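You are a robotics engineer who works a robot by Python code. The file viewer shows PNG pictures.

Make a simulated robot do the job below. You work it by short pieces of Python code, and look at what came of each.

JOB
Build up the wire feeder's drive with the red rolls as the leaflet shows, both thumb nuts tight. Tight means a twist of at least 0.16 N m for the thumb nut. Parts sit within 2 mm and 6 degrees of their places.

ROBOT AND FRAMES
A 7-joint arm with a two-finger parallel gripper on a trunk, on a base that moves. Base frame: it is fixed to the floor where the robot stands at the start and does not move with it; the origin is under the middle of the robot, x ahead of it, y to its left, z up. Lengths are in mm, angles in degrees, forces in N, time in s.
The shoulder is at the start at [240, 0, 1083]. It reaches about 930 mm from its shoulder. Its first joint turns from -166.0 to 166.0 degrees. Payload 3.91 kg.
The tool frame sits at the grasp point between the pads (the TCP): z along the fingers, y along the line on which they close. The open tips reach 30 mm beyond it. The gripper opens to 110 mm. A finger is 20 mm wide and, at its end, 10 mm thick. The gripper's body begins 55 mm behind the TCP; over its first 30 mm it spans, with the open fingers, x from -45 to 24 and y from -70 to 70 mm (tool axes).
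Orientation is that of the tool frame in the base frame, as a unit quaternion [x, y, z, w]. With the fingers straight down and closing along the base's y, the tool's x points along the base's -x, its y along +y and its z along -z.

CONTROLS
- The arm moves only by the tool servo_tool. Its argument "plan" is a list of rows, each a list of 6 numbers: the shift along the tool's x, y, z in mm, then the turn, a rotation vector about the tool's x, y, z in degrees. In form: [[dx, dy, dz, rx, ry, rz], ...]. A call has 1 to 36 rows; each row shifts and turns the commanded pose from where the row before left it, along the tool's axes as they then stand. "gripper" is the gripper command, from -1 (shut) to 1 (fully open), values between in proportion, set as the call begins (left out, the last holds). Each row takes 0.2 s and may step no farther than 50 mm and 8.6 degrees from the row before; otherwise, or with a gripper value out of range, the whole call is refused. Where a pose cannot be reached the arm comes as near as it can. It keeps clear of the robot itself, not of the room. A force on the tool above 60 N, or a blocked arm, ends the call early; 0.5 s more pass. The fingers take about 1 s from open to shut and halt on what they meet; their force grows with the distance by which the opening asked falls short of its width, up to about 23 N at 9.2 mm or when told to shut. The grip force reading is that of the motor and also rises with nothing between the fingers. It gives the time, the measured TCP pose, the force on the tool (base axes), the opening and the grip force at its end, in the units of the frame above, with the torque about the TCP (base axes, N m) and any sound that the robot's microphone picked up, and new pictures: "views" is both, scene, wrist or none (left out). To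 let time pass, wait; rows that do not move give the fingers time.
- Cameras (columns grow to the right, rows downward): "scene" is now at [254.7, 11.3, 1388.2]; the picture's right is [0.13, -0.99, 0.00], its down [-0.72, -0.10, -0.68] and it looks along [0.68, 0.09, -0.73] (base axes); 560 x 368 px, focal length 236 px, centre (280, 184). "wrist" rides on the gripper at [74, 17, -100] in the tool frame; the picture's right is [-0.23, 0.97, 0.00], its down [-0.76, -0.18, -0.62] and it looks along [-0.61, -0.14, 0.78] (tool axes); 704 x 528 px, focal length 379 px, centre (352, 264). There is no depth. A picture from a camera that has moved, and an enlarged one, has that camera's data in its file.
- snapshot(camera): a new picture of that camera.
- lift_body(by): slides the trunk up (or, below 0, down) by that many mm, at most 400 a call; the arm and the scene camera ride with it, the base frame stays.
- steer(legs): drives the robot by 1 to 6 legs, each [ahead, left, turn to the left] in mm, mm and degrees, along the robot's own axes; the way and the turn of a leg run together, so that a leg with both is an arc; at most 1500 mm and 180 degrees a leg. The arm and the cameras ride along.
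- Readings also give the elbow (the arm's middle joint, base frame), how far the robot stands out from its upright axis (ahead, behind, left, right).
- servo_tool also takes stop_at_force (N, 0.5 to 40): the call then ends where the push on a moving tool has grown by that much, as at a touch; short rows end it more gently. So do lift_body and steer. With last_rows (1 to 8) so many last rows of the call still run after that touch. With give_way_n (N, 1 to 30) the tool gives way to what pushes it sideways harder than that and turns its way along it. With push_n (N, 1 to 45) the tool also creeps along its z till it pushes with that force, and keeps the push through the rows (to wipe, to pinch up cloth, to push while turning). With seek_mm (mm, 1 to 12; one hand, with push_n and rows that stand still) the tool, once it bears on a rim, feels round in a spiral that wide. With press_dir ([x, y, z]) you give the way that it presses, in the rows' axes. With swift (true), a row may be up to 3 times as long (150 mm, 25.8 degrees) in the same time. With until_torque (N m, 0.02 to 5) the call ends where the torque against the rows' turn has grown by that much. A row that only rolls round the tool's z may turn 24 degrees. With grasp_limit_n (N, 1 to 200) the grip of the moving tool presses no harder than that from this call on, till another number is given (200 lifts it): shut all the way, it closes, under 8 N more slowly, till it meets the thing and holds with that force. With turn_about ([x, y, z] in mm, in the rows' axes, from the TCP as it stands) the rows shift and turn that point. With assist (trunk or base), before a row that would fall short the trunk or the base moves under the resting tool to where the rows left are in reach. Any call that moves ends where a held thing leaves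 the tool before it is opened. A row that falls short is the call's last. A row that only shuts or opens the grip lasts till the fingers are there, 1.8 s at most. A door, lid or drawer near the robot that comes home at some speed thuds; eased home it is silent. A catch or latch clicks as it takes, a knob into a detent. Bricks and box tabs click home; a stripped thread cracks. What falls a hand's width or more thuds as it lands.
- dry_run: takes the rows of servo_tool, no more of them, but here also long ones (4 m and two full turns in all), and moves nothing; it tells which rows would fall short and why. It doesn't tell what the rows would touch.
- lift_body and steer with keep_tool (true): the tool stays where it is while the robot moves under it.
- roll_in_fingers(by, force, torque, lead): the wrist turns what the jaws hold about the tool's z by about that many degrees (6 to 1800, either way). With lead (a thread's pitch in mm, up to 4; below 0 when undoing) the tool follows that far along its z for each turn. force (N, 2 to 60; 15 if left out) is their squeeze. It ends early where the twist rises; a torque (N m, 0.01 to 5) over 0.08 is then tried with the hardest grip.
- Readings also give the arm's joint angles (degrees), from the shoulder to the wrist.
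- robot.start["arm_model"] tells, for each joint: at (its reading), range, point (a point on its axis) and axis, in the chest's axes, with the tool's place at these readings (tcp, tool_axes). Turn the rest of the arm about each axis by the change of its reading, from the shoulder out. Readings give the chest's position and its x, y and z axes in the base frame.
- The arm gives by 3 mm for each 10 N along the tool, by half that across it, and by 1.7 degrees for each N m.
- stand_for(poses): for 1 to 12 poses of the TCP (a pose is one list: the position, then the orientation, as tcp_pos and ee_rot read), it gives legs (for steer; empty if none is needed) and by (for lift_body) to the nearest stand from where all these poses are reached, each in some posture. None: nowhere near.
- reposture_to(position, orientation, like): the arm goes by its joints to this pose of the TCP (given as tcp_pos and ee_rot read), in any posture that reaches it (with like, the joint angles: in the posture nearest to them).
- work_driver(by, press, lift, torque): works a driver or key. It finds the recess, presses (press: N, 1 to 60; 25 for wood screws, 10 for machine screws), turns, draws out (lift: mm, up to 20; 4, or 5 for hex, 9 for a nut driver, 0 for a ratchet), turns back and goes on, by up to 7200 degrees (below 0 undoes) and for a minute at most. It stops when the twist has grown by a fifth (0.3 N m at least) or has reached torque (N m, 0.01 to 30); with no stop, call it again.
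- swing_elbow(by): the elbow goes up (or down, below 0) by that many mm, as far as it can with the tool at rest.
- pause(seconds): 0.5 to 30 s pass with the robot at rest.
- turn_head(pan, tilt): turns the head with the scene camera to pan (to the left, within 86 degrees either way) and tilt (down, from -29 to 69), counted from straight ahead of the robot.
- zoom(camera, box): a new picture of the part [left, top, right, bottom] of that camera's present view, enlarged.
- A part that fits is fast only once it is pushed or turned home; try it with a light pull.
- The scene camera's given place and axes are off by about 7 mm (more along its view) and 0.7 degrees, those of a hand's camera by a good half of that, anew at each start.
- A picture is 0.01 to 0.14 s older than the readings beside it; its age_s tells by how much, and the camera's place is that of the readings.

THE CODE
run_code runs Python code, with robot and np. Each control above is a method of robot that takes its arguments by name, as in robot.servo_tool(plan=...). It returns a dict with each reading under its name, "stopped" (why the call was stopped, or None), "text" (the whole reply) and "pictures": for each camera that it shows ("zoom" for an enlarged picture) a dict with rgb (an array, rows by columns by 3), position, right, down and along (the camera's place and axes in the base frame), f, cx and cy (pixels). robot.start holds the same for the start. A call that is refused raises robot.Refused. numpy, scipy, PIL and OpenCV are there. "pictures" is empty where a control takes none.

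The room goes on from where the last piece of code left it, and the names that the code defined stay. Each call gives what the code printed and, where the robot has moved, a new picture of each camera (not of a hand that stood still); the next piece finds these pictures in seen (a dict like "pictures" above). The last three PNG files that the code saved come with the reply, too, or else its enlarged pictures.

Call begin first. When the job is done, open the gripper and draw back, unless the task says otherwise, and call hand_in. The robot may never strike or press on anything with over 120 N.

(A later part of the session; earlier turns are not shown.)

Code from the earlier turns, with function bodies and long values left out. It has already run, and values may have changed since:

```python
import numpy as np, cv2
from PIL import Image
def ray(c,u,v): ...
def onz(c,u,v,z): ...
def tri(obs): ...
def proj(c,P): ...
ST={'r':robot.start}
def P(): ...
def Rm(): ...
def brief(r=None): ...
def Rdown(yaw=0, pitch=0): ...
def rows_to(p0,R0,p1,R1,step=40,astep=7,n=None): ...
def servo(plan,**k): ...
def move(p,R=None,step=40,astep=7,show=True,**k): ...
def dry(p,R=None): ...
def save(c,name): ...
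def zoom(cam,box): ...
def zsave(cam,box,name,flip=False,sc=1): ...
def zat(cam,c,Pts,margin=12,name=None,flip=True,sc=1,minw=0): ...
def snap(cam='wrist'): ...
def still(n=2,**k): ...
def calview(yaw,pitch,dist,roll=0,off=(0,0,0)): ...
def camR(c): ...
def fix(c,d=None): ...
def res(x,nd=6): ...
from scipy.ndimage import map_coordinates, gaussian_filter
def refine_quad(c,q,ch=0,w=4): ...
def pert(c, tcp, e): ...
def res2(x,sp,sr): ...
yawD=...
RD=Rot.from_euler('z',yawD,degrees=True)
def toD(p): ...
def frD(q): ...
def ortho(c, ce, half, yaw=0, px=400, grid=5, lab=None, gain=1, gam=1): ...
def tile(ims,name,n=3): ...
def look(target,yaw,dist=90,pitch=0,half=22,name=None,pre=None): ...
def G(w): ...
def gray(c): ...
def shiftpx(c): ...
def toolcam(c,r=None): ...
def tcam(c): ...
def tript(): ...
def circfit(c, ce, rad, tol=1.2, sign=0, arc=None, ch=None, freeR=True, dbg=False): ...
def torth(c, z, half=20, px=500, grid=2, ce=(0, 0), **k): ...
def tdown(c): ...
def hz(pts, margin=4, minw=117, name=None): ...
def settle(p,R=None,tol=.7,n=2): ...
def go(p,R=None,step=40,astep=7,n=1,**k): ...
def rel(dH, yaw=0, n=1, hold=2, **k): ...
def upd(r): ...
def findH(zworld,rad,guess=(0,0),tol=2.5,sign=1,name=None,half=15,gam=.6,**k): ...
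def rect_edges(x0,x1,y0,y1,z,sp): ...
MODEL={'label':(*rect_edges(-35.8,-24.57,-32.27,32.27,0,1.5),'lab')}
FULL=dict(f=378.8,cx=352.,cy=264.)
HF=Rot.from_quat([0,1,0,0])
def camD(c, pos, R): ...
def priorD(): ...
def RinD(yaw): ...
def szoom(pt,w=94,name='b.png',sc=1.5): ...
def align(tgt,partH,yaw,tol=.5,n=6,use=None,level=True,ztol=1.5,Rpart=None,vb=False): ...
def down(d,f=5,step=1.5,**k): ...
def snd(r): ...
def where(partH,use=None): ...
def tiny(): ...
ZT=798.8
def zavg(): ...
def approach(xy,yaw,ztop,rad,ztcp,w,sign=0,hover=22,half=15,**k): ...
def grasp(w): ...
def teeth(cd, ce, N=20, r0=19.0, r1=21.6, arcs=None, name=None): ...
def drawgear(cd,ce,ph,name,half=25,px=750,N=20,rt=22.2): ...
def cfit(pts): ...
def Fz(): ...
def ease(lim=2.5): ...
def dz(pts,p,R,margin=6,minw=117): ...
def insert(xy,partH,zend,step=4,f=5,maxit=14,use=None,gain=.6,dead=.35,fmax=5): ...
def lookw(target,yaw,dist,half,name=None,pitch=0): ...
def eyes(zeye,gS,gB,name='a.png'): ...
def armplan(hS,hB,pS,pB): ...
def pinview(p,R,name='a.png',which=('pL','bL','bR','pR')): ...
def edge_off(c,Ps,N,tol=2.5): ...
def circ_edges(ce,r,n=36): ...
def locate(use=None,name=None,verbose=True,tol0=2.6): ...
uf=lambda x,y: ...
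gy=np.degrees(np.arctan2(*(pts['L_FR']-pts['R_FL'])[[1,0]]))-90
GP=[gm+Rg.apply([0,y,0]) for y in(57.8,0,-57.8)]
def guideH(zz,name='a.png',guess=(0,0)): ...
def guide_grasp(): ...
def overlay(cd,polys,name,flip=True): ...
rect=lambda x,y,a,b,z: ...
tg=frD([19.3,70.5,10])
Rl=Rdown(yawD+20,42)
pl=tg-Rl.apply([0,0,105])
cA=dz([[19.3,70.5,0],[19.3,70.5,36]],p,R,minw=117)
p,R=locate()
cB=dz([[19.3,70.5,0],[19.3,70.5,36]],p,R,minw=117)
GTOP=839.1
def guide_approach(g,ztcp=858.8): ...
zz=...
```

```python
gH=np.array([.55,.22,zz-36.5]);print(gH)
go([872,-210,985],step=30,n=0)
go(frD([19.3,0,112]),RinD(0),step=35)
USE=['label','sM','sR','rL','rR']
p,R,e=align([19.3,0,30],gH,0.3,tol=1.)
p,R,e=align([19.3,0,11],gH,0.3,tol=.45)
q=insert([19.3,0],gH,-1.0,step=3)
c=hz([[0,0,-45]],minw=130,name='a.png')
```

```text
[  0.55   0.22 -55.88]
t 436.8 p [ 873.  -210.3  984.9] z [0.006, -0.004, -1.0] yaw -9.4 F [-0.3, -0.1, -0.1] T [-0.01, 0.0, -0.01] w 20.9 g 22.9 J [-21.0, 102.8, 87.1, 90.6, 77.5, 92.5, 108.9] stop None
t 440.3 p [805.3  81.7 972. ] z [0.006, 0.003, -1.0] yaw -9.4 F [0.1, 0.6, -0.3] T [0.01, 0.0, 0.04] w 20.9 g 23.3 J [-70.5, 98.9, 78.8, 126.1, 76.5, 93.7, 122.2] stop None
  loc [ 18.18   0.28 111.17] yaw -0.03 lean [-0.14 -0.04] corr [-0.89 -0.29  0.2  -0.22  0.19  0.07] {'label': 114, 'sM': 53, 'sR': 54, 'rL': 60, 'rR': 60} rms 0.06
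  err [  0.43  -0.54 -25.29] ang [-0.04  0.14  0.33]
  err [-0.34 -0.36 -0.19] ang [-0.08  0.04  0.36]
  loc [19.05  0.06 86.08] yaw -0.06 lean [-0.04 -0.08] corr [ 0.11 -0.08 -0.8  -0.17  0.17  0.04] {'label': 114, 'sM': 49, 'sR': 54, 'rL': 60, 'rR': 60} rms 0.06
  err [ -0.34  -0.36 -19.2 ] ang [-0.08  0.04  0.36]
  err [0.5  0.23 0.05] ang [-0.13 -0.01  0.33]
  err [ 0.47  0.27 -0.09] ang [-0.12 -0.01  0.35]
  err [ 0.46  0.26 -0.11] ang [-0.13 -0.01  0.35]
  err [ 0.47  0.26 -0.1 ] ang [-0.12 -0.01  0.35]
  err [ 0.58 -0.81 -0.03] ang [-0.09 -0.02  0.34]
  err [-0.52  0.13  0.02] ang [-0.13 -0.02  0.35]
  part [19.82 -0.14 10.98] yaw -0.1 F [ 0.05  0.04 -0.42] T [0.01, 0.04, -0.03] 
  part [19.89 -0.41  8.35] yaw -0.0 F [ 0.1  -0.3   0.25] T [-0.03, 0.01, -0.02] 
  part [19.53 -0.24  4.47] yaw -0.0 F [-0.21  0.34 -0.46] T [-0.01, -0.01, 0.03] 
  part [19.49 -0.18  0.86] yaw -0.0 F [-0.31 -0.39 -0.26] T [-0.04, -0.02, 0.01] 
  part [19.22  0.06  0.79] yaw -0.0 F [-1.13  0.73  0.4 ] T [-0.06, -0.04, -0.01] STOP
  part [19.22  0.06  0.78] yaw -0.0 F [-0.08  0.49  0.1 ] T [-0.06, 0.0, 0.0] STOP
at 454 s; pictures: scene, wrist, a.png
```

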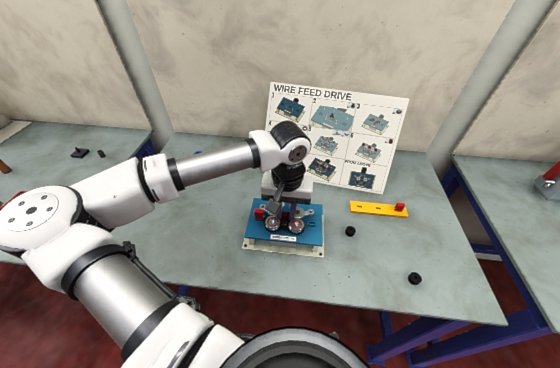

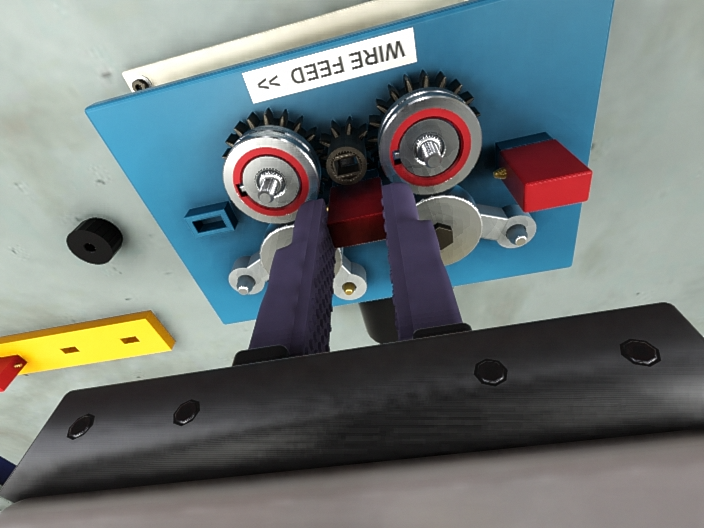

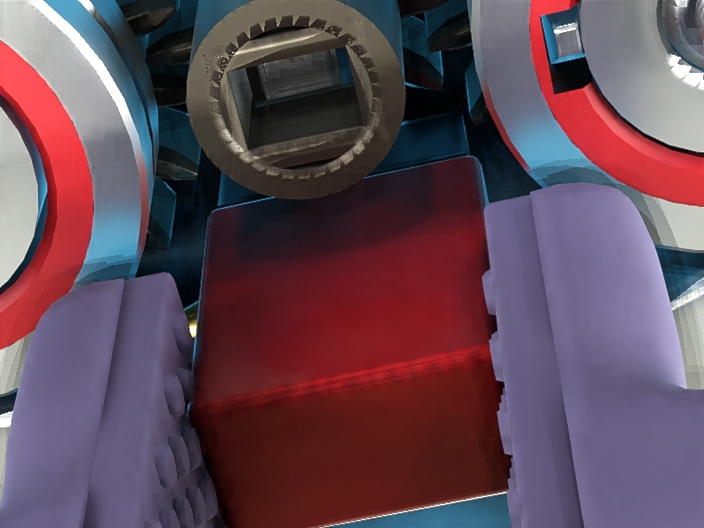

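```python
ease()
servo([[0]*6]*3,gripper=G(26));brief()
rel([0,0,20],n=4);rel([0,0,40],n=3);brief()
go([GP[2][0]-10,GP[2][1],975],Rdown(gy),n=0)
if guide_approach(GP[2]):
    zz,b=guide_grasp();print(zz,b)
```

```text
eased [0.  0.5 0.1]
t 455.2 p [805.3  80.3 918.7] z [0.004, 0.002, -1.0] yaw -9.3 F [-0.4, 0.1, -0.7] T [-0.03, -0.01, -0.01] w 26.1 g 0.0 J [-70.5, 95.3, 85.9, 127.7, 83.6, 89.8, 121.7] stop None
t 457.6 p [806.   80.8 977.4] z [0.004, 0.002, -1.0] yaw -9.3 F [0.1, -0.5, -0.1] T [-0.01, 0.01, -0.01] w 26.1 g 0.1 J [-70.3, 99.3, 78.2, 125.7, 75.8, 93.9, 122.3] stop None
t 460.4 p [ 858.2 -270.3  974.7] z [0.004, -0.0, -1.0] yaw -9.2 F [-0.2, -0.4, -0.7] T [-0.02, -0.01, 0.02] w 26.1 g 0.2 J [-11.9, 102.3, 89.2, 84.2, 78.2, 91.9, 106.5] stop None
t 462.3 p [ 871.  -271.8  977.1] z [-0.004, 0.0, -1.0] yaw -9.3 F [0.0, 0.4, 0.0] T [0.03, -0.01, 0.01] w 38.0 g 0.0 J [-11.0, 102.0, 89.4, 81.2, 78.1, 92.5, 108.6] stop None
t 465.7 p [ 869.9 -272.2  880.4] z [0.002, 0.002, -1.0] yaw -9.3 F [0.0, 0.4, 0.1] T [-0.01, 0.01, 0.03] w 38.0 g 0.2 J [-11.3, 95.2, 95.6, 84.0, 84.5, 85.0, 106.9] stop None
  far edge x 5.63 yaw 0.35 sides 10.99 -10.75 fit 0.02
t 467.2 p [ 868.6 -272.   858.2] z [0.002, 0.002, -1.0] yaw -9.3 F [-0.1, -0.1, 0.6] T [0.03, 0.03, -0.01] w 38.0 g 0.1 J [-11.3, 93.7, 97.0, 84.1, 85.9, 83.4, 106.7] stop None
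  far edge x 6.22 yaw 0.25 sides 10.55 -11.11 fit 0.02
  far edge x 6.86 yaw 0.23 sides 10.47 -11.39 fit 0.02
  far edge x 5.44 yaw 0.04 sides 11.39 -10.39 fit 0.02
t 470.8 p [ 870.3 -272.4  859.3] z [0.002, 0.002, -1.0] yaw -9.3 F [0.1, 1.0, 0.2] T [0.01, -0.04, 0.01] w 20.9 g 23.4 J [-11.1, 93.7, 97.0, 83.7, 85.9, 83.5, 106.9] stop None
   F [ 0.62 -0.1  -0.29] None
   F [-0.23  0.22  0.11] None
   F [-0.19  0.07  0.22] None
   F [ 0.14  0.01 -0.17] None
  z at grip [859.49 859.13 858.73 858.26 859.29 858.76]
t 474.8 p [ 869.8 -271.9  878.9] z [0.002, 0.002, -1.0] yaw -9.3 F [-0.1, -0.7, -0.5] T [-0.02, 0.0, 0.01] w 20.9 g 23.1 J [-11.4, 95.1, 95.7, 84.0, 84.6, 84.8, 106.9] stop None
  far edge x 5.21 yaw 0.19 sides 9.87 -10.55 fit 0.02
-19.844737730778206 5.20545454545455
at 475 s; pictures: scene, wrist, b.png, a.png
```

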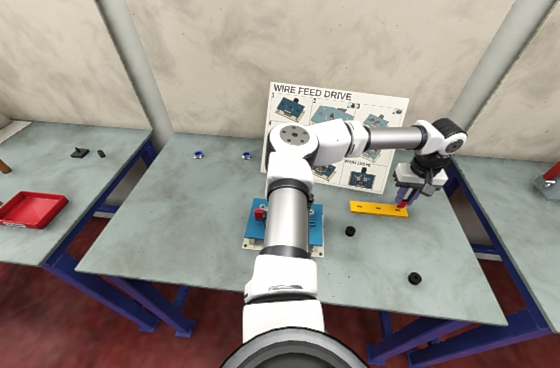

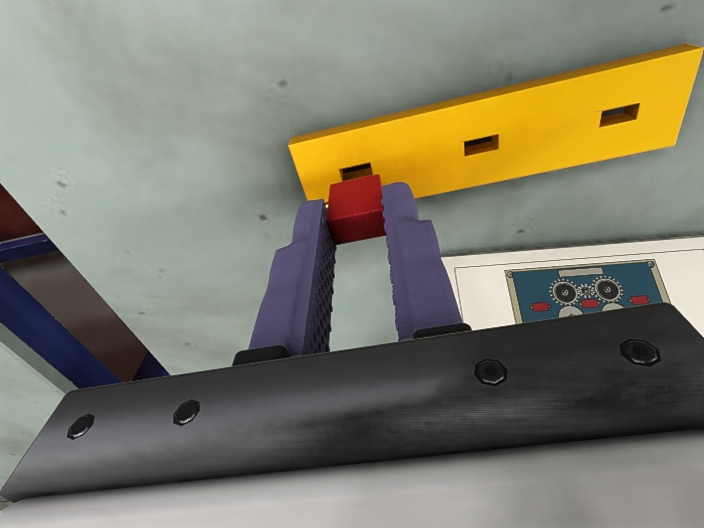

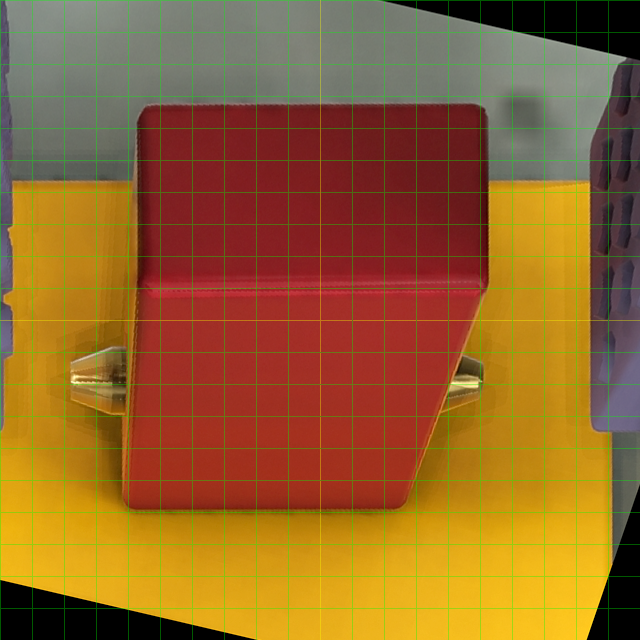

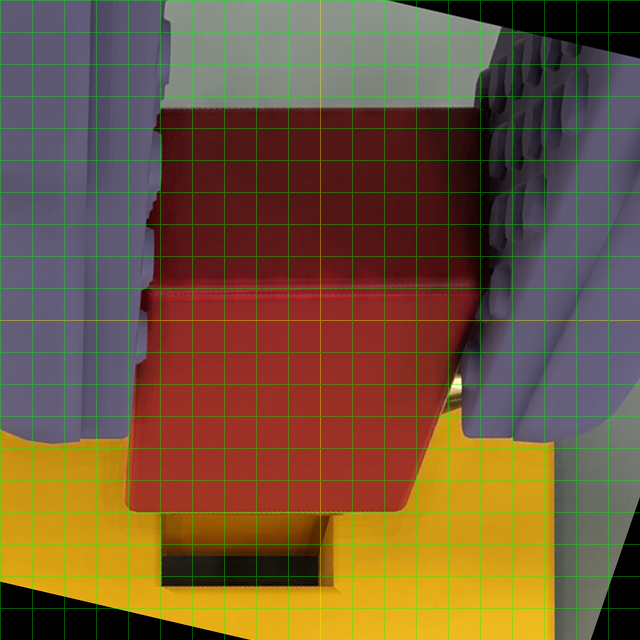

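```python
gH=np.array([b-5.7,.22,zz-36.5]);print(gH)
go([862,-268,985],step=30,n=0)
go(frD([19.3,-70.5,112]),RinD(0),step=35)
USE=['label','sR','rL','rR']
p,R,e=align([19.3,-70.5,25],gH,0,tol=1.)
p,R,e=align([19.3,-70.5,11],gH,0,tol=.55)
q=insert([19.3,-70.5],gH,-1.0,step=3)
c=hz([[0,0,-45]],minw=130,name='a.png')
```

```text
[ -0.49   0.22 -56.34]
t 476.5 p [ 863.3 -268.6  984.4] z [0.002, 0.002, -1.0] yaw -9.3 F [-0.5, 0.4, 0.3] T [0.03, -0.02, 0.01] w 20.9 g 23.4 J [-12.0, 102.9, 88.8, 83.4, 77.6, 92.6, 107.2] stop None
t 480.1 p [794.3  10.8 971.5] z [0.0, 0.0, -1.0] yaw -9.3 F [-0.2, 0.2, 0.5] T [0.04, 0.01, 0.02] w 20.9 g 22.7 J [-60.1, 100.7, 79.7, 125.8, 75.4, 91.9, 112.2] stop None
  loc [ 18.64 -70.55 111.47] yaw -0.10 lean [0.05 0.11] corr [-1.04  0.63  0.99 -0.11  0.05 -0.12] {'label': 59, 'sR': 54, 'rL': 60, 'rR': 60} rms 0.07
  err [  1.2   -0.06 -30.12] ang [ 0.11 -0.05  0.1 ]
  err [ 1.88 -1.16 -0.98] ang [ 0.26 -0.02  0.16]
  err [-0.44  0.57 -1.1 ] ang [0.27 0.01 0.16]
  loc [ 20.23 -71.02  82.45] yaw -0.16 lean [-0.01  0.27] corr [ 0.64 -1.05 -0.03 -0.16 -0.   -0.18] {'label': 61, 'sR': 54, 'rL': 60, 'rR': 60} rms 0.07
  err [ -0.44   0.57 -15.1 ] ang [0.27 0.01 0.16]
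  err [ 0.71  0.57 -0.11] ang [ 0.12 -0.09  0.13]
  err [-0.79  0.36 -0.17] ang [ 0.13 -0.09  0.14]
  err [ 0.38 -0.6  -0.13] ang [ 0.13 -0.09  0.13]
  err [ 0.32 -0.53 -0.07] ang [ 0.11 -0.1   0.13]
  err [ 0.32 -0.53 -0.08] ang [ 0.11 -0.09  0.13]
  err [ 0.23  0.54 -0.12] ang [ 0.15 -0.07  0.14]
  part [ 19.06 -71.05  11.13] yaw -0.1 F [-0.04  0.28 -0.09] T [0.02, 0.03, 0.01] 
  part [ 20.43 -70.7    8.68] yaw -0.1 F [-0.24  0.    3.55] T [0.01, 0.02, 0.0] 
  part [ 19.34 -70.5    4.78] yaw -0.1 F [-0.56  0.27  0.13] T [0.02, 0.0, 0.0] 
  part [ 19.26 -70.56   1.94] yaw -0.1 F [-0.22  0.18  0.  ] T [0.0, 0.0, 0.0] 
  part [ 19.02 -70.29   1.62] yaw -0.1 F [-0.05  0.3  -0.5 ] T [-0.01, -0.09, 0.04] STOP
  part [ 18.99 -70.3    1.66] yaw -0.1 F [ 0.43 -0.13  0.7 ] T [0.05, -0.07, 0.0] STOP
at 494 s; pictures: scene, wrist, a.png
```

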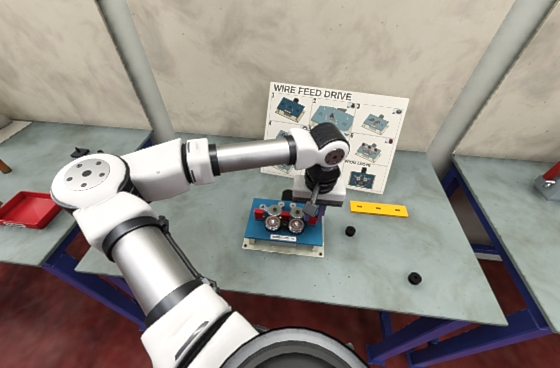

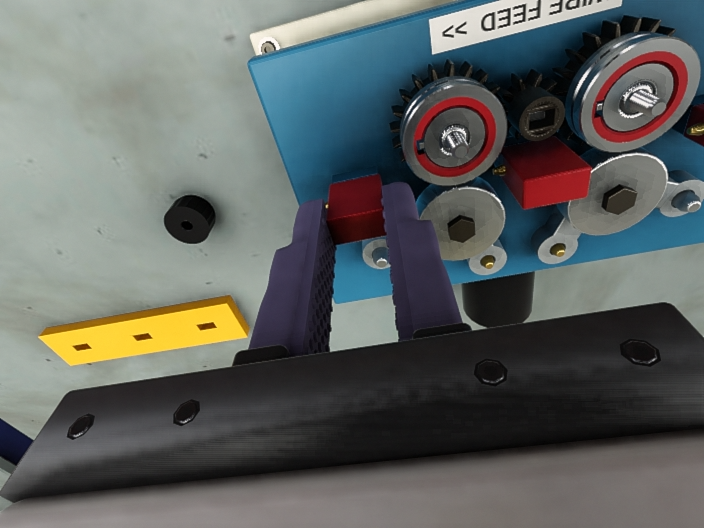

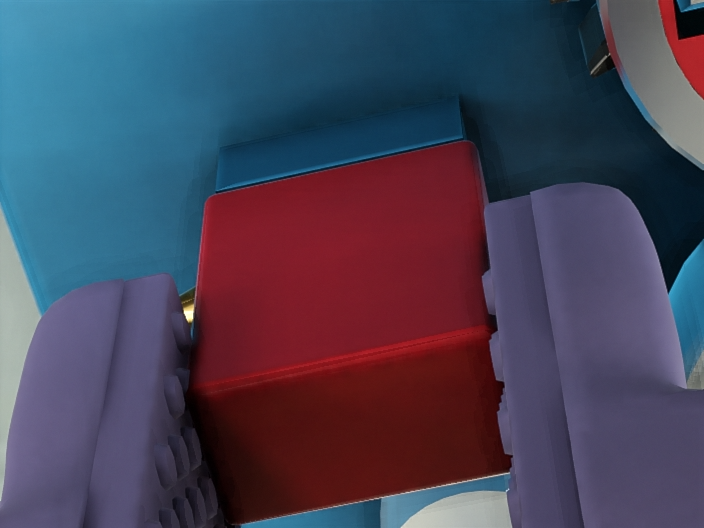

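```python
n1=onz(fix(seen['wrist']),187,223,ZT+16);print(n1)
ease()
servo([[0]*6]*3,gripper=G(27));brief()
rel([0,0,20],n=4);rel([0,0,35],n=3);brief()
servo([[0]*6],gripper=G(60))
go([n1[0],n1[1],965],Rdown(-10),n=0)
NV=[lookw(n1,-10,90,22,'a.png'),lookw(n1,80,90,22,'b.png')]
```

```text
[ 799.93 -106.41  814.8 ]
  eased [ 0.4 -0.2  0.7]
t 495.5 p [793.   10.4 920.2] z [-0.0, -0.002, -1.0] yaw -9.3 F [0.0, -1.0, 0.1] T [0.02, 0.02, 0.0] w 27.1 g 0.0 J [-59.9, 97.3, 86.8, 127.5, 82.4, 88.1, 111.5] stop None
t 497.9 p [793.9  11.7 973.9] z [0.004, -0.0, -1.0] yaw -9.3 F [-0.5, -0.4, -0.2] T [0.02, -0.01, 0.02] w 27.1 g 0.1 J [-60.2, 100.8, 79.7, 125.8, 75.4, 91.9, 112.3] stop None
t 500.5 p [ 801.1 -104.4  966.5] z [0.004, -0.0, -1.0] yaw -9.6 F [-0.1, -0.1, 0.3] T [-0.02, 0.0, -0.01] w 60.0 g 0.1 J [-40.4, 102.3, 83.9, 116.6, 76.5, 89.7, 102.7] stop None
t 501.8 p [ 798.8 -107.3  904.9] z [-0.006, -0.001, -1.0] yaw -10.2 F [0.4, 0.2, 0.0] T [-0.02, 0.0, 0.0] w 60.0 g 0.0 J [-39.4, 98.2, 90.8, 117.9, 82.8, 85.5, 101.9] stop None
t 505.3 p [ 800.3 -107.6  903.8] z [-0.002, -0.004, -1.0] yaw 79.9 F [-0.1, -0.2, 0.1] T [0.0, 0.01, 0.02] w 60.0 g 0.0 J [-39.3, 103.2, 94.1, 117.9, 80.0, 80.2, 12.6] stop None
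at 505 s; pictures: scene, wrist, a.png, b.png
```

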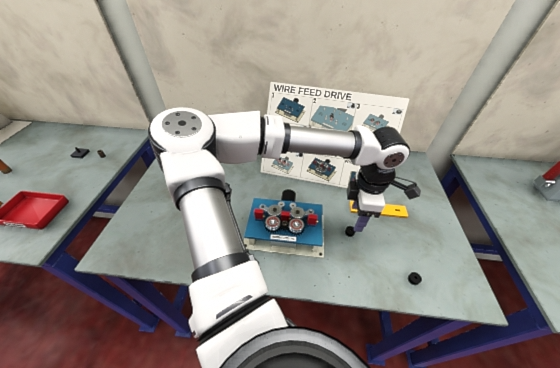

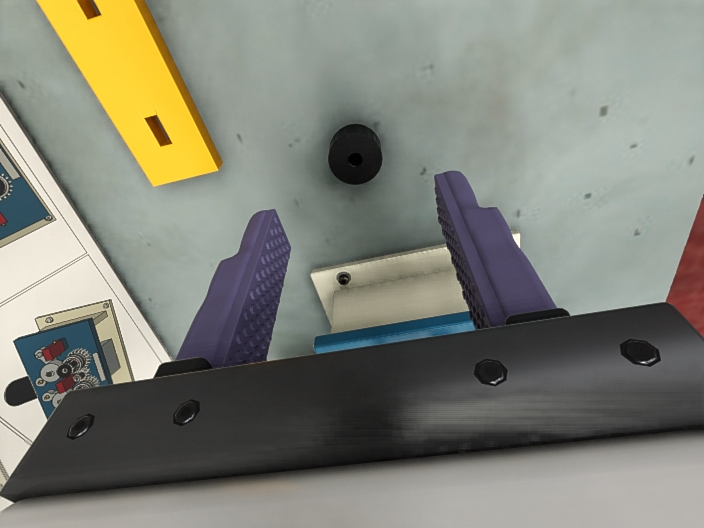

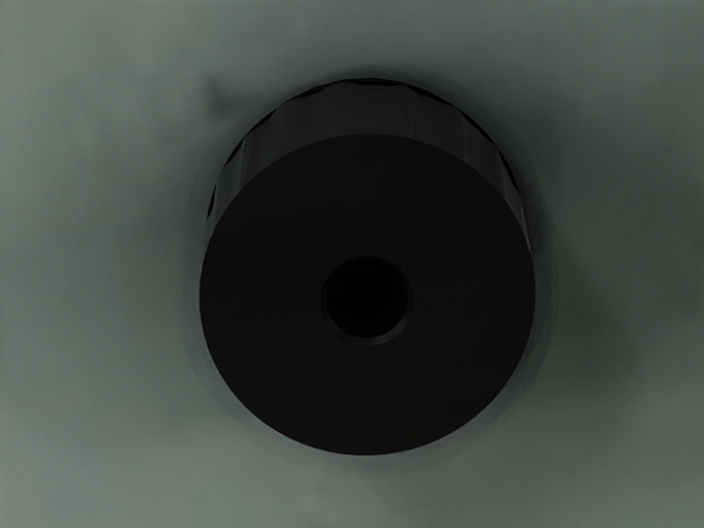

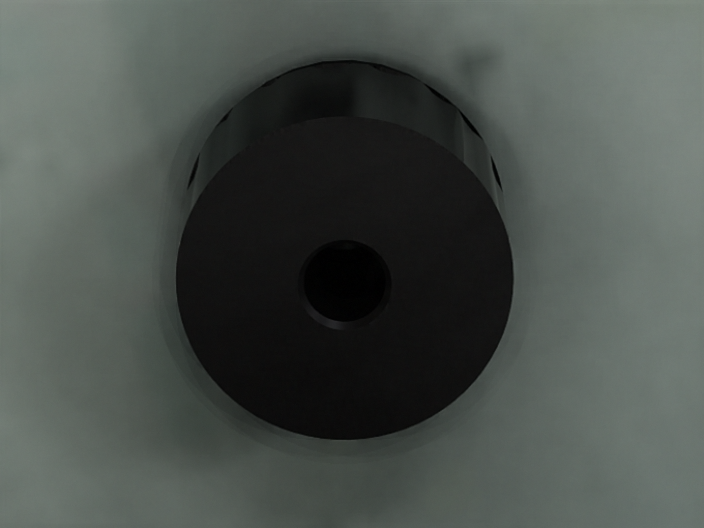

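```python
nt,e=tri([(NV[0],367,300),(NV[1],345,284)]);print(nt,e)
for c,bot in zip(NV,((367,77),(346,60))):
    ce,r_,inl=circfit(c,nt,15,2,sign=1);print(ce,r_,inl)
    d=ce[:2]-c['position'][:2];d/=np.linalg.norm(d);q=ce[:2]-d*r_
    p_,dr=ray(c,*bot);t=((q-p_[:2])@d)/(dr[:2]@d);print(' bottom z',(p_+dr*t)[2],'height',ce[2]-(p_+dr*t)[2])
tile([ortho(c,nt,22,0,500,2,gam=.45) for c in NV],'a.png',2)
```

```text
[ 801.29 -106.22  815.49] [0.74, 0.74]
[ 802.14 -106.01  815.49] 14.07 0.97
 bottom z 801.5129434074149 height 13.980856400688367
[ 800.67 -106.49  815.49] 14.05 0.87
 bottom z 801.5761773955303 height 13.917622412572996
at 505 s; pictures: a.png
```

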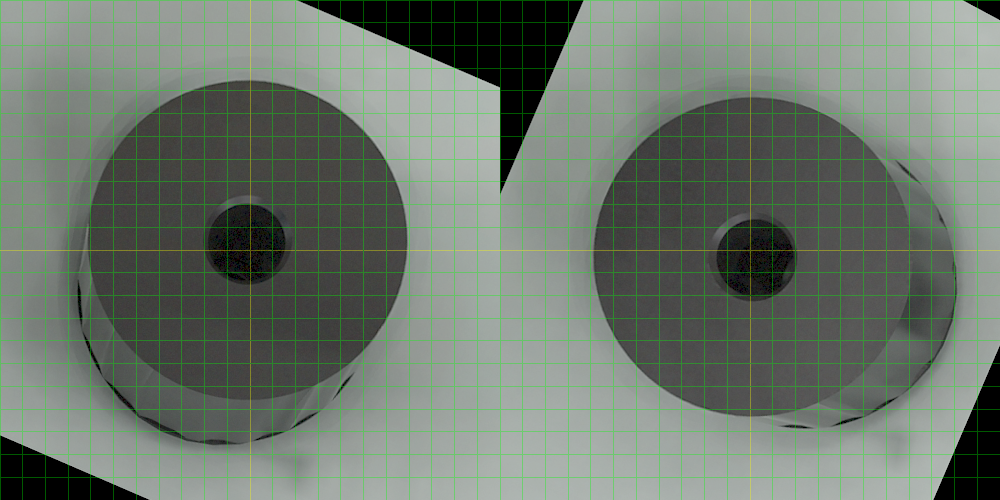

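```python
ce=approach([801.3,-106.2],80,ZT+16,14.05,ZT+35,44,sign=1,half=22,gam=.45)
```

```text
t 507.8 p [ 802.4 -106.3  904.8] z [-0.0, -0.003, -1.0] yaw 79.9 F [-1.0, -1.0, 0.0] T [0.0, -0.02, 0.02] w 44.0 g 0.0 J [-39.4, 103.2, 94.1, 117.8, 80.1, 80.2, 12.8] stop None
t 510.3 p [ 799.5 -107.6  855.7] z [0.009, 0.005, -1.0] yaw 80.3 F [-0.9, -0.1, 0.0] T [0.0, 0.02, 0.0] w 44.0 g 0.0 J [-37.9, 100.2, 99.8, 118.1, 85.9, 76.9, 10.5] stop None
  in hand frame [  1.14  -0.99 -40.9 ] r 14.18 inl 0.74
t 511.7 p [ 801.3 -107.6  833.5] z [0.009, 0.005, -1.0] yaw 80.3 F [-0.4, -0.1, 0.0] T [0.02, 0.01, 0.04] w 44.0 g 0.0 J [-37.4, 98.6, 102.5, 117.6, 88.5, 75.3, 10.2] stop None
  in hand frame [  1.45  -0.33 -18.7 ] r 14.31 inl 0.71
  in hand frame [ -0.59  -0.49 -17.8 ] r 14.19 inl 0.72
at 512 s; pictures: scene, wrist, a.png, b.png
```

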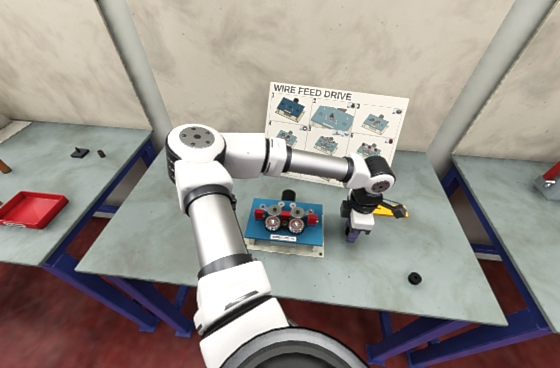

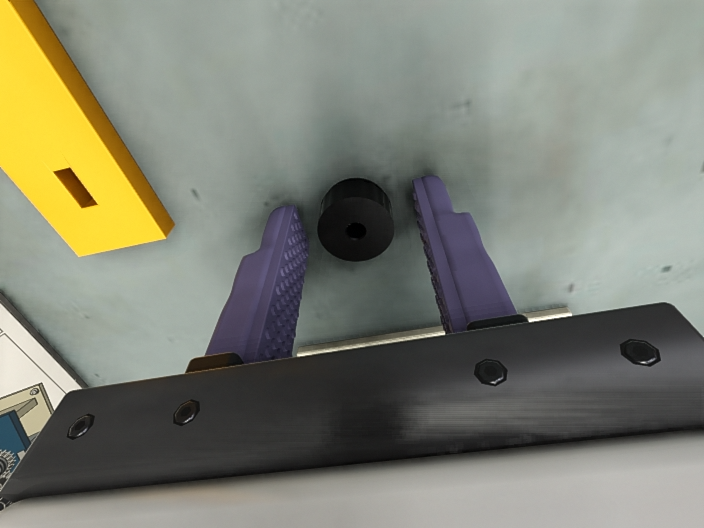

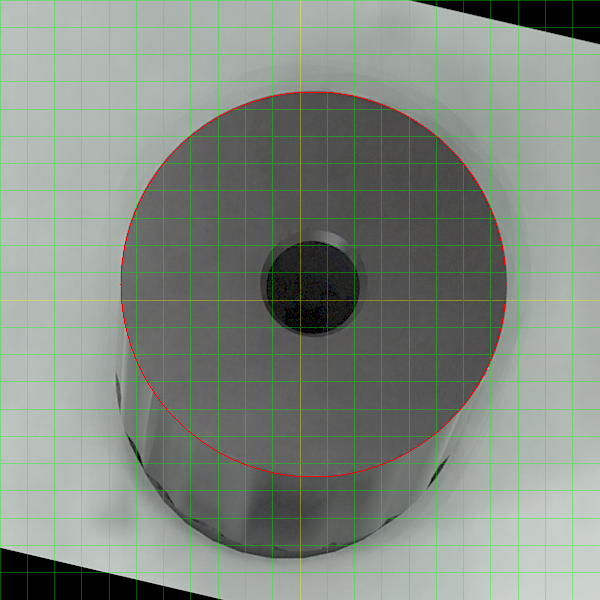

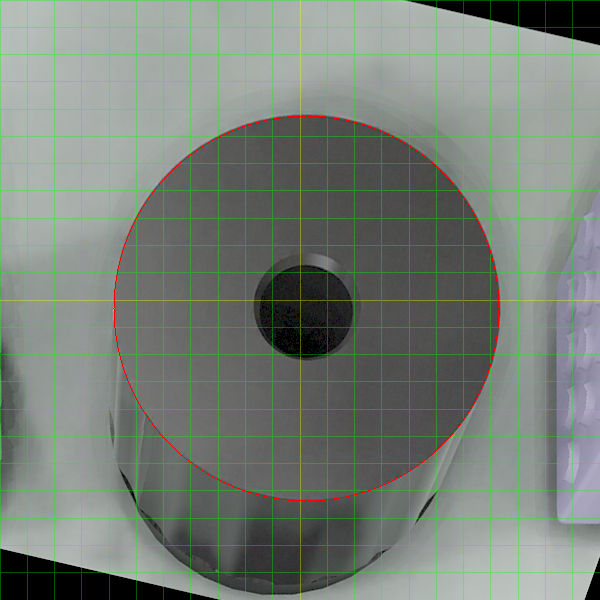

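```python
zg=grasp(28);nbot=ZT-zg;print('bottom',nbot)
def nutfit(zz,name=None):
    c=hz([[a,b_,zz] for a in(-17,17) for b_ in(-17,17)]);cd=tdown(c)
    ce,r_,inl=circfit(cd,[0,0,zz],14.1,2.5,sign=1,arc=[(-48,48),(130,230)])
    h,rh,ih=circfit(cd,ce,3.85,.5,sign=0)
    print('  z',zz,'outer',ce,r_,inl,'bore',h,rh,ih)
    if name: Image.fromarray(ortho(cd,[-4,0,zz],22,0,660,2,gam=.45)).save(name)
    return ce,r_
for h in(16,18,20): nutfit(nbot+h,'a.png' if h==18 else None)
szoom(P()-[0,0,30],name='b.png')
```

```text
t 514.6 p [ 800.5 -105.7  832.5] z [0.009, 0.005, -1.0] yaw 80.3 F [0.6, 0.3, 0.2] T [-0.02, 0.02, 0.06] w 27.0 g 22.9 J [-37.6, 98.6, 102.5, 117.8, 88.5, 75.3, 10.3] stop None
  z at grip [832.8  832.73 833.9  833.49 833.72]
t 516.6 p [ 801.  -105.1  852. ] z [0.008, 0.006, -1.0] yaw 80.3 F [-0.7, -0.4, 0.4] T [0.0, 0.01, -0.02] w 27.0 g 22.5 J [-38.1, 100.0, 100.4, 118.1, 86.4, 76.5, 10.8] stop None
bottom -34.528409698318
  z -18.528409698318 outer [ -0.06   0.01 -18.53] 14.25 0.76 bore [  0.    -0.07 -18.53] 3.96 0.94
  z -16.528409698318 outer [ -1.33   0.28 -16.53] 14.0 0.76 bore [ -1.29   0.2  -16.53] 3.89 0.96
  z -14.528409698318 outer [ -2.62   0.55 -14.53] 13.77 0.73 bore [ -2.56   0.48 -14.53] 3.82 0.93
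at 517 s; pictures: scene, wrist, a.png, b.png
```

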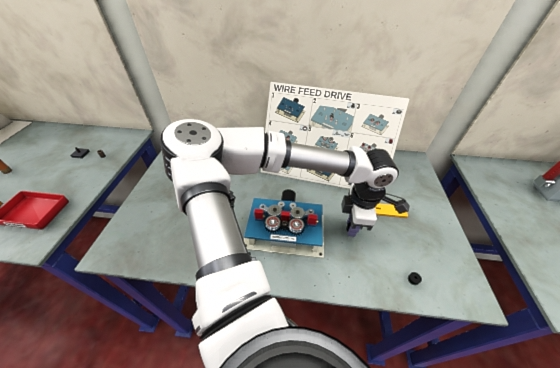

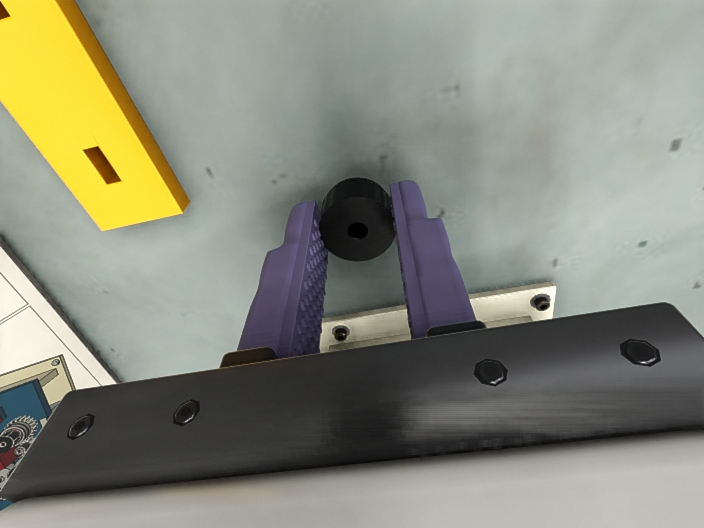

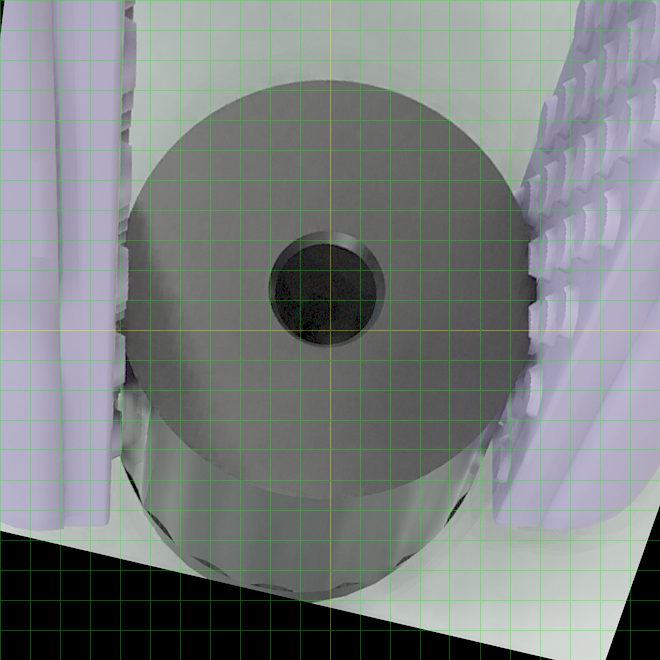

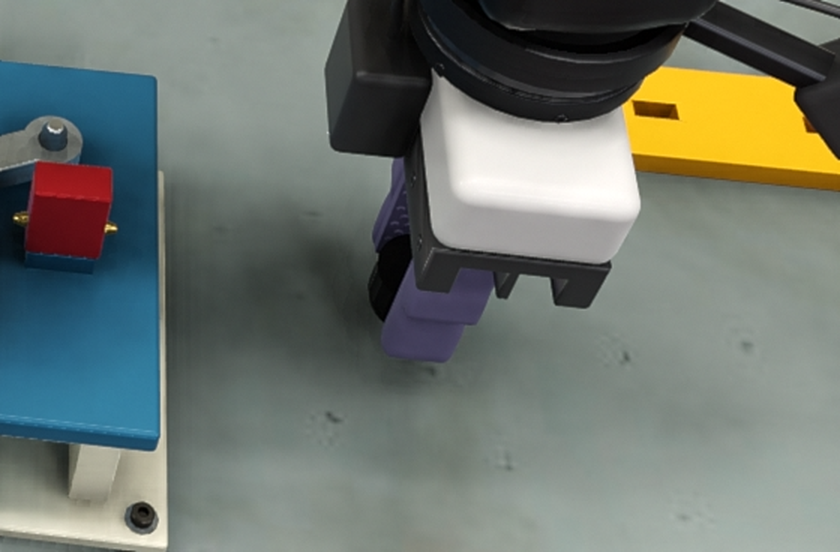

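```python
nutH=np.array([-1.55,.28,-34.5])
go([800,-100,975],step=30,n=0)
go(frD([0,30.5,105]),RinD(90),step=35,n=0)
USE=['label','rL','rR']
p,R=locate()
for nm,g in(('eR',[70.6,-16.3,10]),('eL',[70.6,16.3,10]),('ER',[54.5,-66.7,10]),('EL',[54.5,66.7,10])):
    uv=proj(camD(FULL,p,R),g);print(nm,uv)
go(frD([0,30.5,100]),RinD(172),step=35)
```

```text
t 518.7 p [799.9 -99.2 972.9] z [0.0, 0.006, -1.0] yaw 80.3 F [-0.7, -0.1, 0.1] T [-0.06, -0.01, 0.0] w 27.0 g 23.0 J [-41.6, 108.3, 86.4, 116.7, 72.1, 85.2, 14.6] stop None
t 521.1 p [793.5 111.7 966.1] z [0.007, -0.005, -1.0] yaw 80.9 F [-0.3, -0.4, -0.5] T [-0.03, -0.02, -0.01] w 27.0 g 23.5 J [-77.3, 103.0, 81.4, 128.6, 74.8, 88.2, 37.0] stop None
  loc [  2.    29.88 104.63] yaw 90.07 lean [-0.4   0.25] corr [-0.57  1.62 -0.45 -0.04  0.03 -0.16] {'label': 97, 'rL': 46, 'rR': 41} rms 0.05
eR [198.61  93.1 ]
eL [227.22 156.4 ]
ER [176.1 -48.2]
EL [286.87 228.55]
t 525.1 p [791.  116.8 961.5] z [-0.002, 0.002, -1.0] yaw 162.8 F [-0.5, -0.2, 1.1] T [-0.03, -0.01, -0.01] w 27.0 g 22.2 J [-78.6, 109.4, 84.6, 128.8, 71.5, 82.1, -42.9] stop None
at 525 s; pictures: scene, wrist, 1526_zoom.png, 1527_zoom.png, 1528_zoom.png
```

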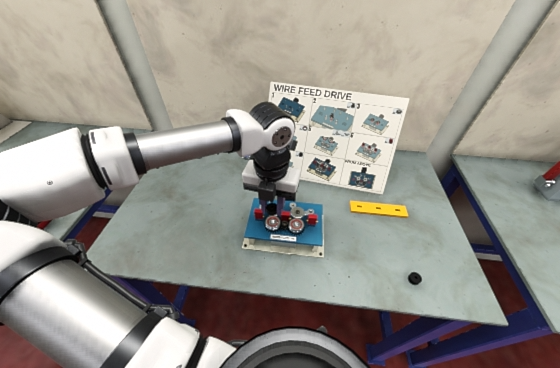

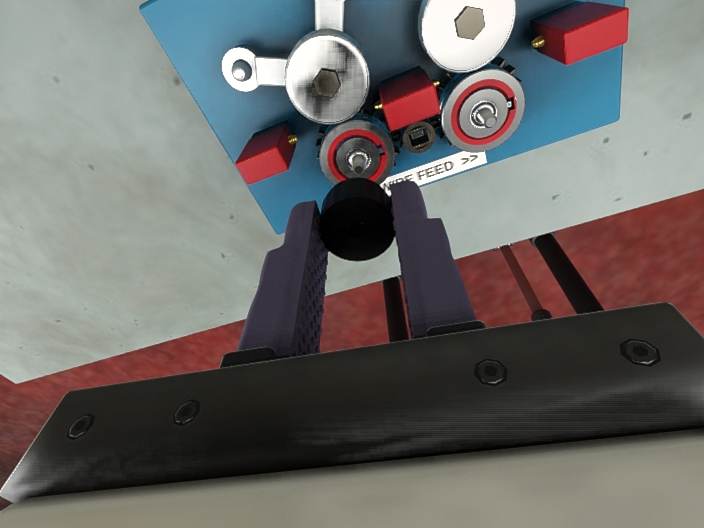

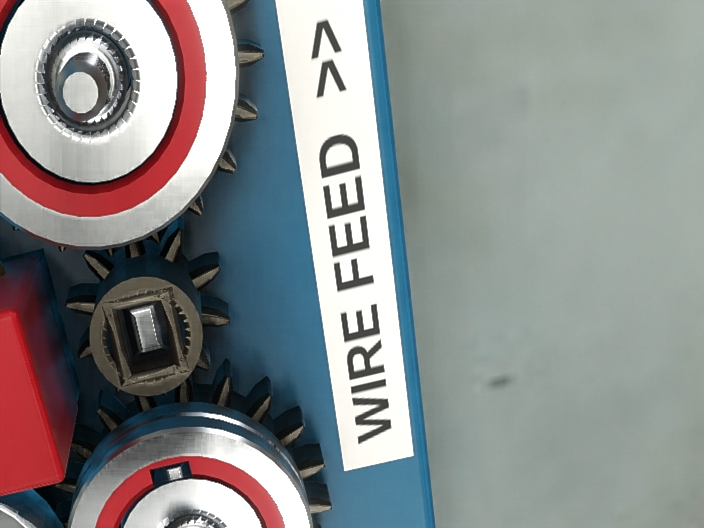

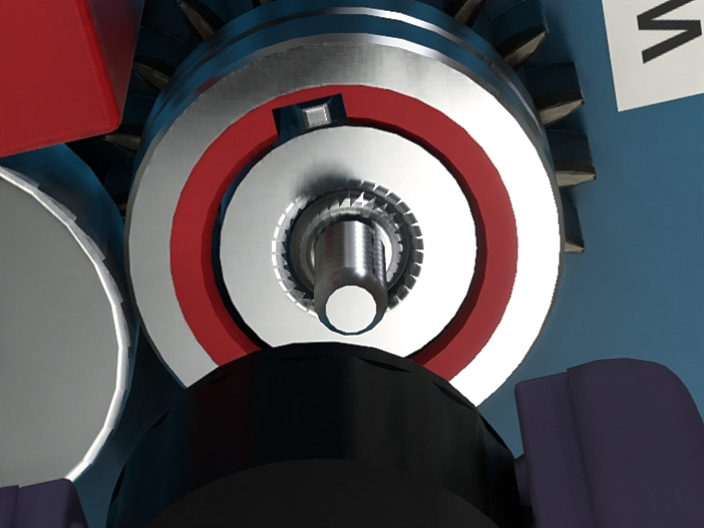

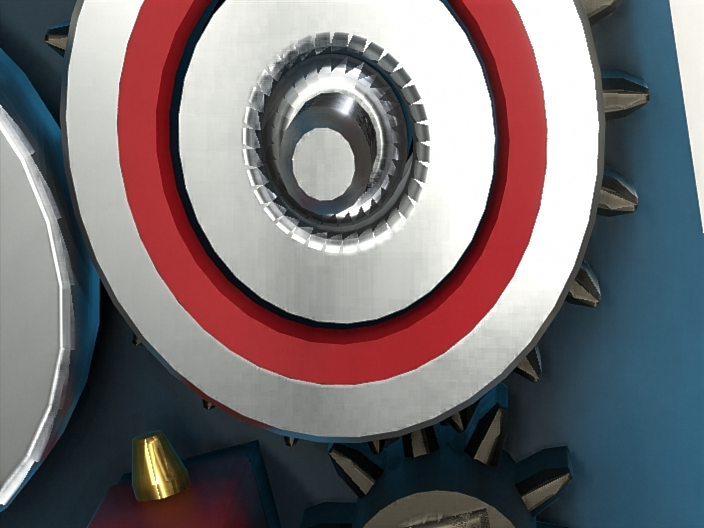

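```python
p,R=locate()
ims=[]
for y in(30.47,-30.47):
    cd=dz([[0,y,33.25]],p,R);print(circfit(cd,[0,y,33.25],2.05,.7));ims.append(ortho(cd,[0,y,33.25],8,0,400,1))
tile(ims,'a.png',2)
cd=dz([[54.5,66.7,10]],p,R);ce,r_,inl=circfit(cd,[54.5,66.7,10],9,1.2,sign=-1,ch=[1,0,0]);print(ce,r_,inl);MODEL['EL']=(*circ_edges(ce,r_,50),'lab')
USE=['label','rL','rR','EL']
p,R,e=align([0,30.47,36],nutH,172,tol=.5,vb=True)
szoom(frD([0,30,35]),name='b.png')
```

```text
loc [ -1.76  32.4  100.49] yaw 172.16 lean [0.2  0.04] corr [-1.04 -0.49  0.01 -0.15  0.09  0.1 ] {'label': 65, 'rL': 48, 'rR': 60} rms 0.05
(array([-0.21, 30.73, 33.25]), 2.06, 0.78)
(array([ -0.1 , -30.25,  33.25]), 1.99, 1.0)
[54.19 66.73 10.  ] 8.98 0.79
  loc [ -1.76  32.41 100.47] yaw 172.15 lean [0.2  0.04] corr [-1.04 -0.48 -0.   -0.16  0.09  0.1 ] {'label': 65, 'rL': 48, 'rR': 60, 'EL': 39} rms 0.05
  err [  0.38  -1.43 -29.97] ang [-0.07  0.19 -0.15]
  loc [-1.5  30.99 69.91] yaw 172.14 lean [0.17 0.03] corr [-1.45 -0.28  0.03 -0.03  0.06  0.08] {'label': 47, 'rL': 34, 'rR': 60, 'EL': 38} rms 0.05
  err [ 0.11 -0.02  0.6 ] ang [-0.05  0.16 -0.14]
at 527 s; pictures: scene, wrist, a.png, b.png
```

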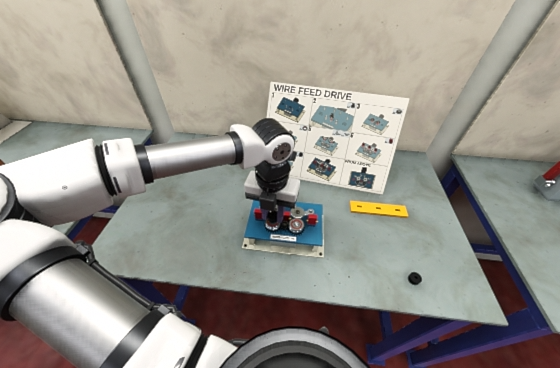

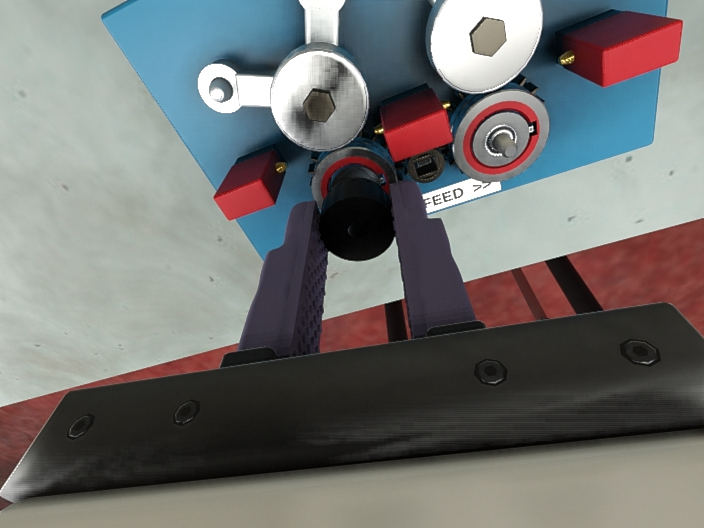

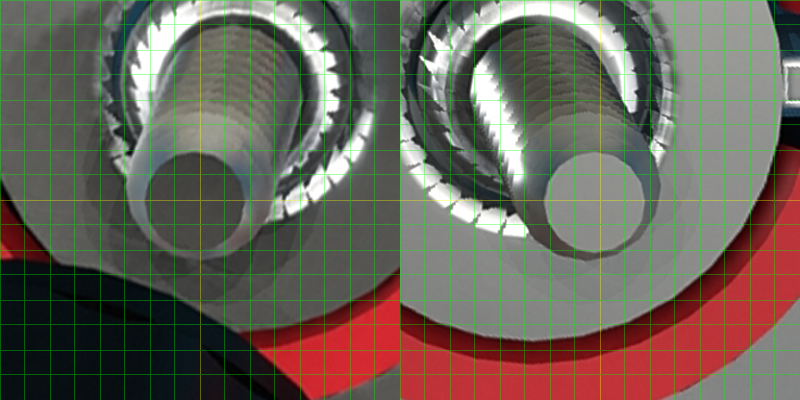

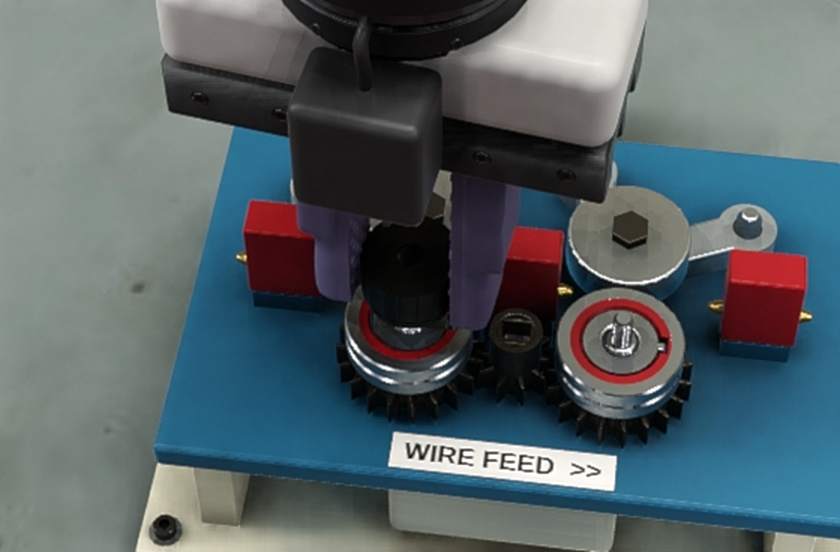

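```python
q=insert([-.1,30.6],nutH,22,step=2.4,f=3,fmax=3)
ce,r_=nutfit(-16.3,'a.png')
print(ST['r']['text'])
```

```text
part [-0.11 30.49 35.4 ] yaw 172.1 F [ 0.46 -0.3  -0.83] T [-0.02, 0.01, 0.0] 
  part [-0.03 30.53 33.06] yaw 172.1 F [ 0.16  0.06 -0.32] T [-0.01, 0.0, -0.01] 
  part [-0.67 30.54 30.95] yaw 172.1 F [0.64 0.11 0.59] T [-0.02, -0.02, 0.0] 
  part [-0.55 30.54 27.65] yaw 172.1 F [ 0.5   0.44 -0.85] T [-0.02, 0.01, 0.0] 
  part [ 0.12 30.62 25.78] yaw 172.1 F [-0.36 -0.03 -0.43] T [0.03, 0.02, 0.01] STOP
  part [ 0.12 30.63 25.78] yaw 172.1 F [-0.13  0.18  0.2 ] T [0.04, 0.01, -0.02] STOP
  z -16.3 outer [ -1.58   0.33 -16.3 ] 13.94 0.52 bore [ -1.42   0.33 -16.3 ] 3.76 0.73
time_s: 533.2
tcp_pos: [791.9, 113.5, 920.4]
ee_rot: [0.989, -0.15, -0.001, -0.001]
contact_force: [-0.1, 0.2, 0.2]
ft_torque: [0.04, 0.01, -0.02]
width: 27.0
grasp_force: 23.1
joint angles: [-77.1, 107.2, 90.4, 130.0, 76.9, 78.9, -44.5]
elbow: [596.3, 411.1, 1189.2]
joints allow a turn about the tool's z of: [220.0, -90.0]
trunk travel left (down, up): [-598.0, 84.0]
robot x, y, heading: [193.5, 147.7, -10.2]
stands out: [696.0, 340.0, 403.0, 340.0]
chest position: [328.0, 126.3, 1082.3]
chest axes: [[0.9842, -0.177, 0.0], [0.177, 0.9842, 0.0], [0.0, 0.0, 1.0]]
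head pan, tilt: [7.6, 46.8]
stopped in row 4: the force on the tool changed by as much as was asked; the commanded pose now lies on the row's line, as far along as the tool got
at 533 s; pictures: scene, wrist, a.png
```

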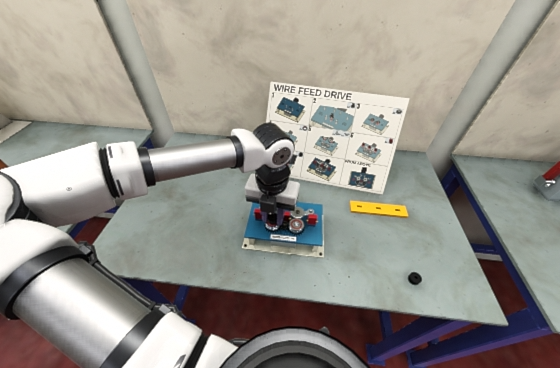

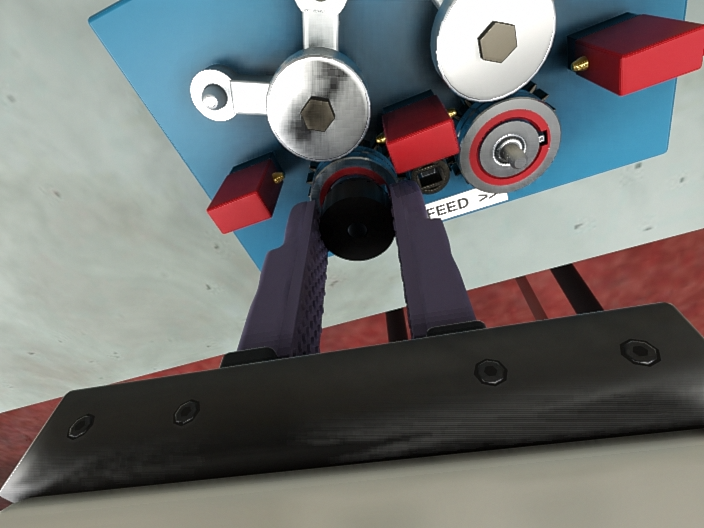

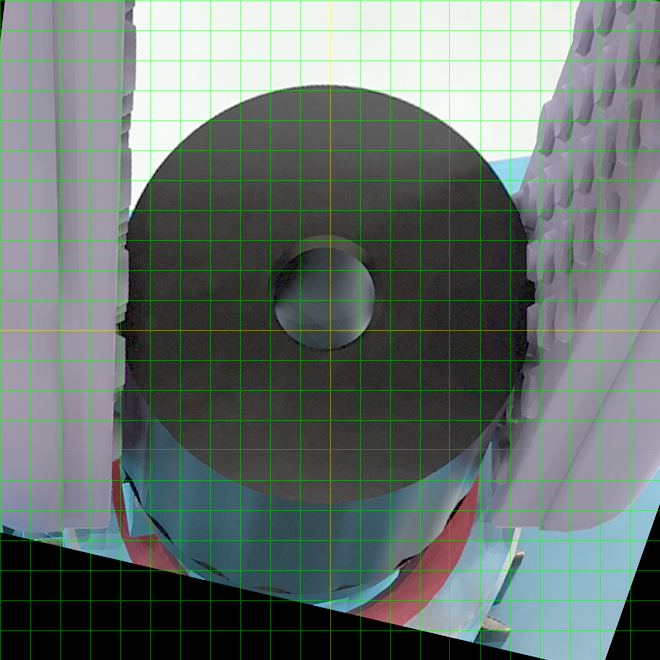

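```python
def yawD_now(): 
    return np.degrees(np.arctan2(*(RD.inv()*Rm()*HF).apply([1,0,0])[[1,0]]))%360
def meanT(n=4):
    T=[];F=[]
    for i in range(n):
        r=still(1);T.append(r['ft_torque']);F.append(r['contact_force'])
    return np.mean(T,0),np.mean(F,0)
n=12
r=servo([[0]*6]*2+[[0,0,0,0,0,90/n]]*n+[[0]*6],turn_about=[1.55,.28,0],push_n=4,until_torque=.1);brief();snd(r)
print(yawD_now(),meanT())
q=where(nutH);ce,r_=nutfit(-16.3,'a.png')
```

```text
t 536.5 p [792.1 114.7 921.3] z [0.002, 0.001, -1.0] yaw 72.8 F [-2.8, -1.1, 2.6] T [-0.05, -0.01, 0.04] w 27.0 g 23.5 J [-77.0, 100.5, 87.4, 129.9, 80.4, 85.3, 44.3] stop None
82.06065047611023 (array([-0.03, -0.01,  0.01]), array([-2.65,  0.03,  2.67]))
  loc [ 0.44 31.89 60.13] yaw 81.99 lean [-0.06 -0.05] corr [-0.26  0.89 -0.15 -0.03  0.02 -0.07] {'label': 95, 'rL': 25, 'rR': 46} rms 0.05
  part at [-0.01 30.42 25.63]
  z -16.3 outer [ -1.57   0.33 -16.3 ] 13.96 0.53 bore [ -1.56   0.32 -16.3 ] 3.88 0.97
at 538 s; pictures: scene, wrist, a.png
```

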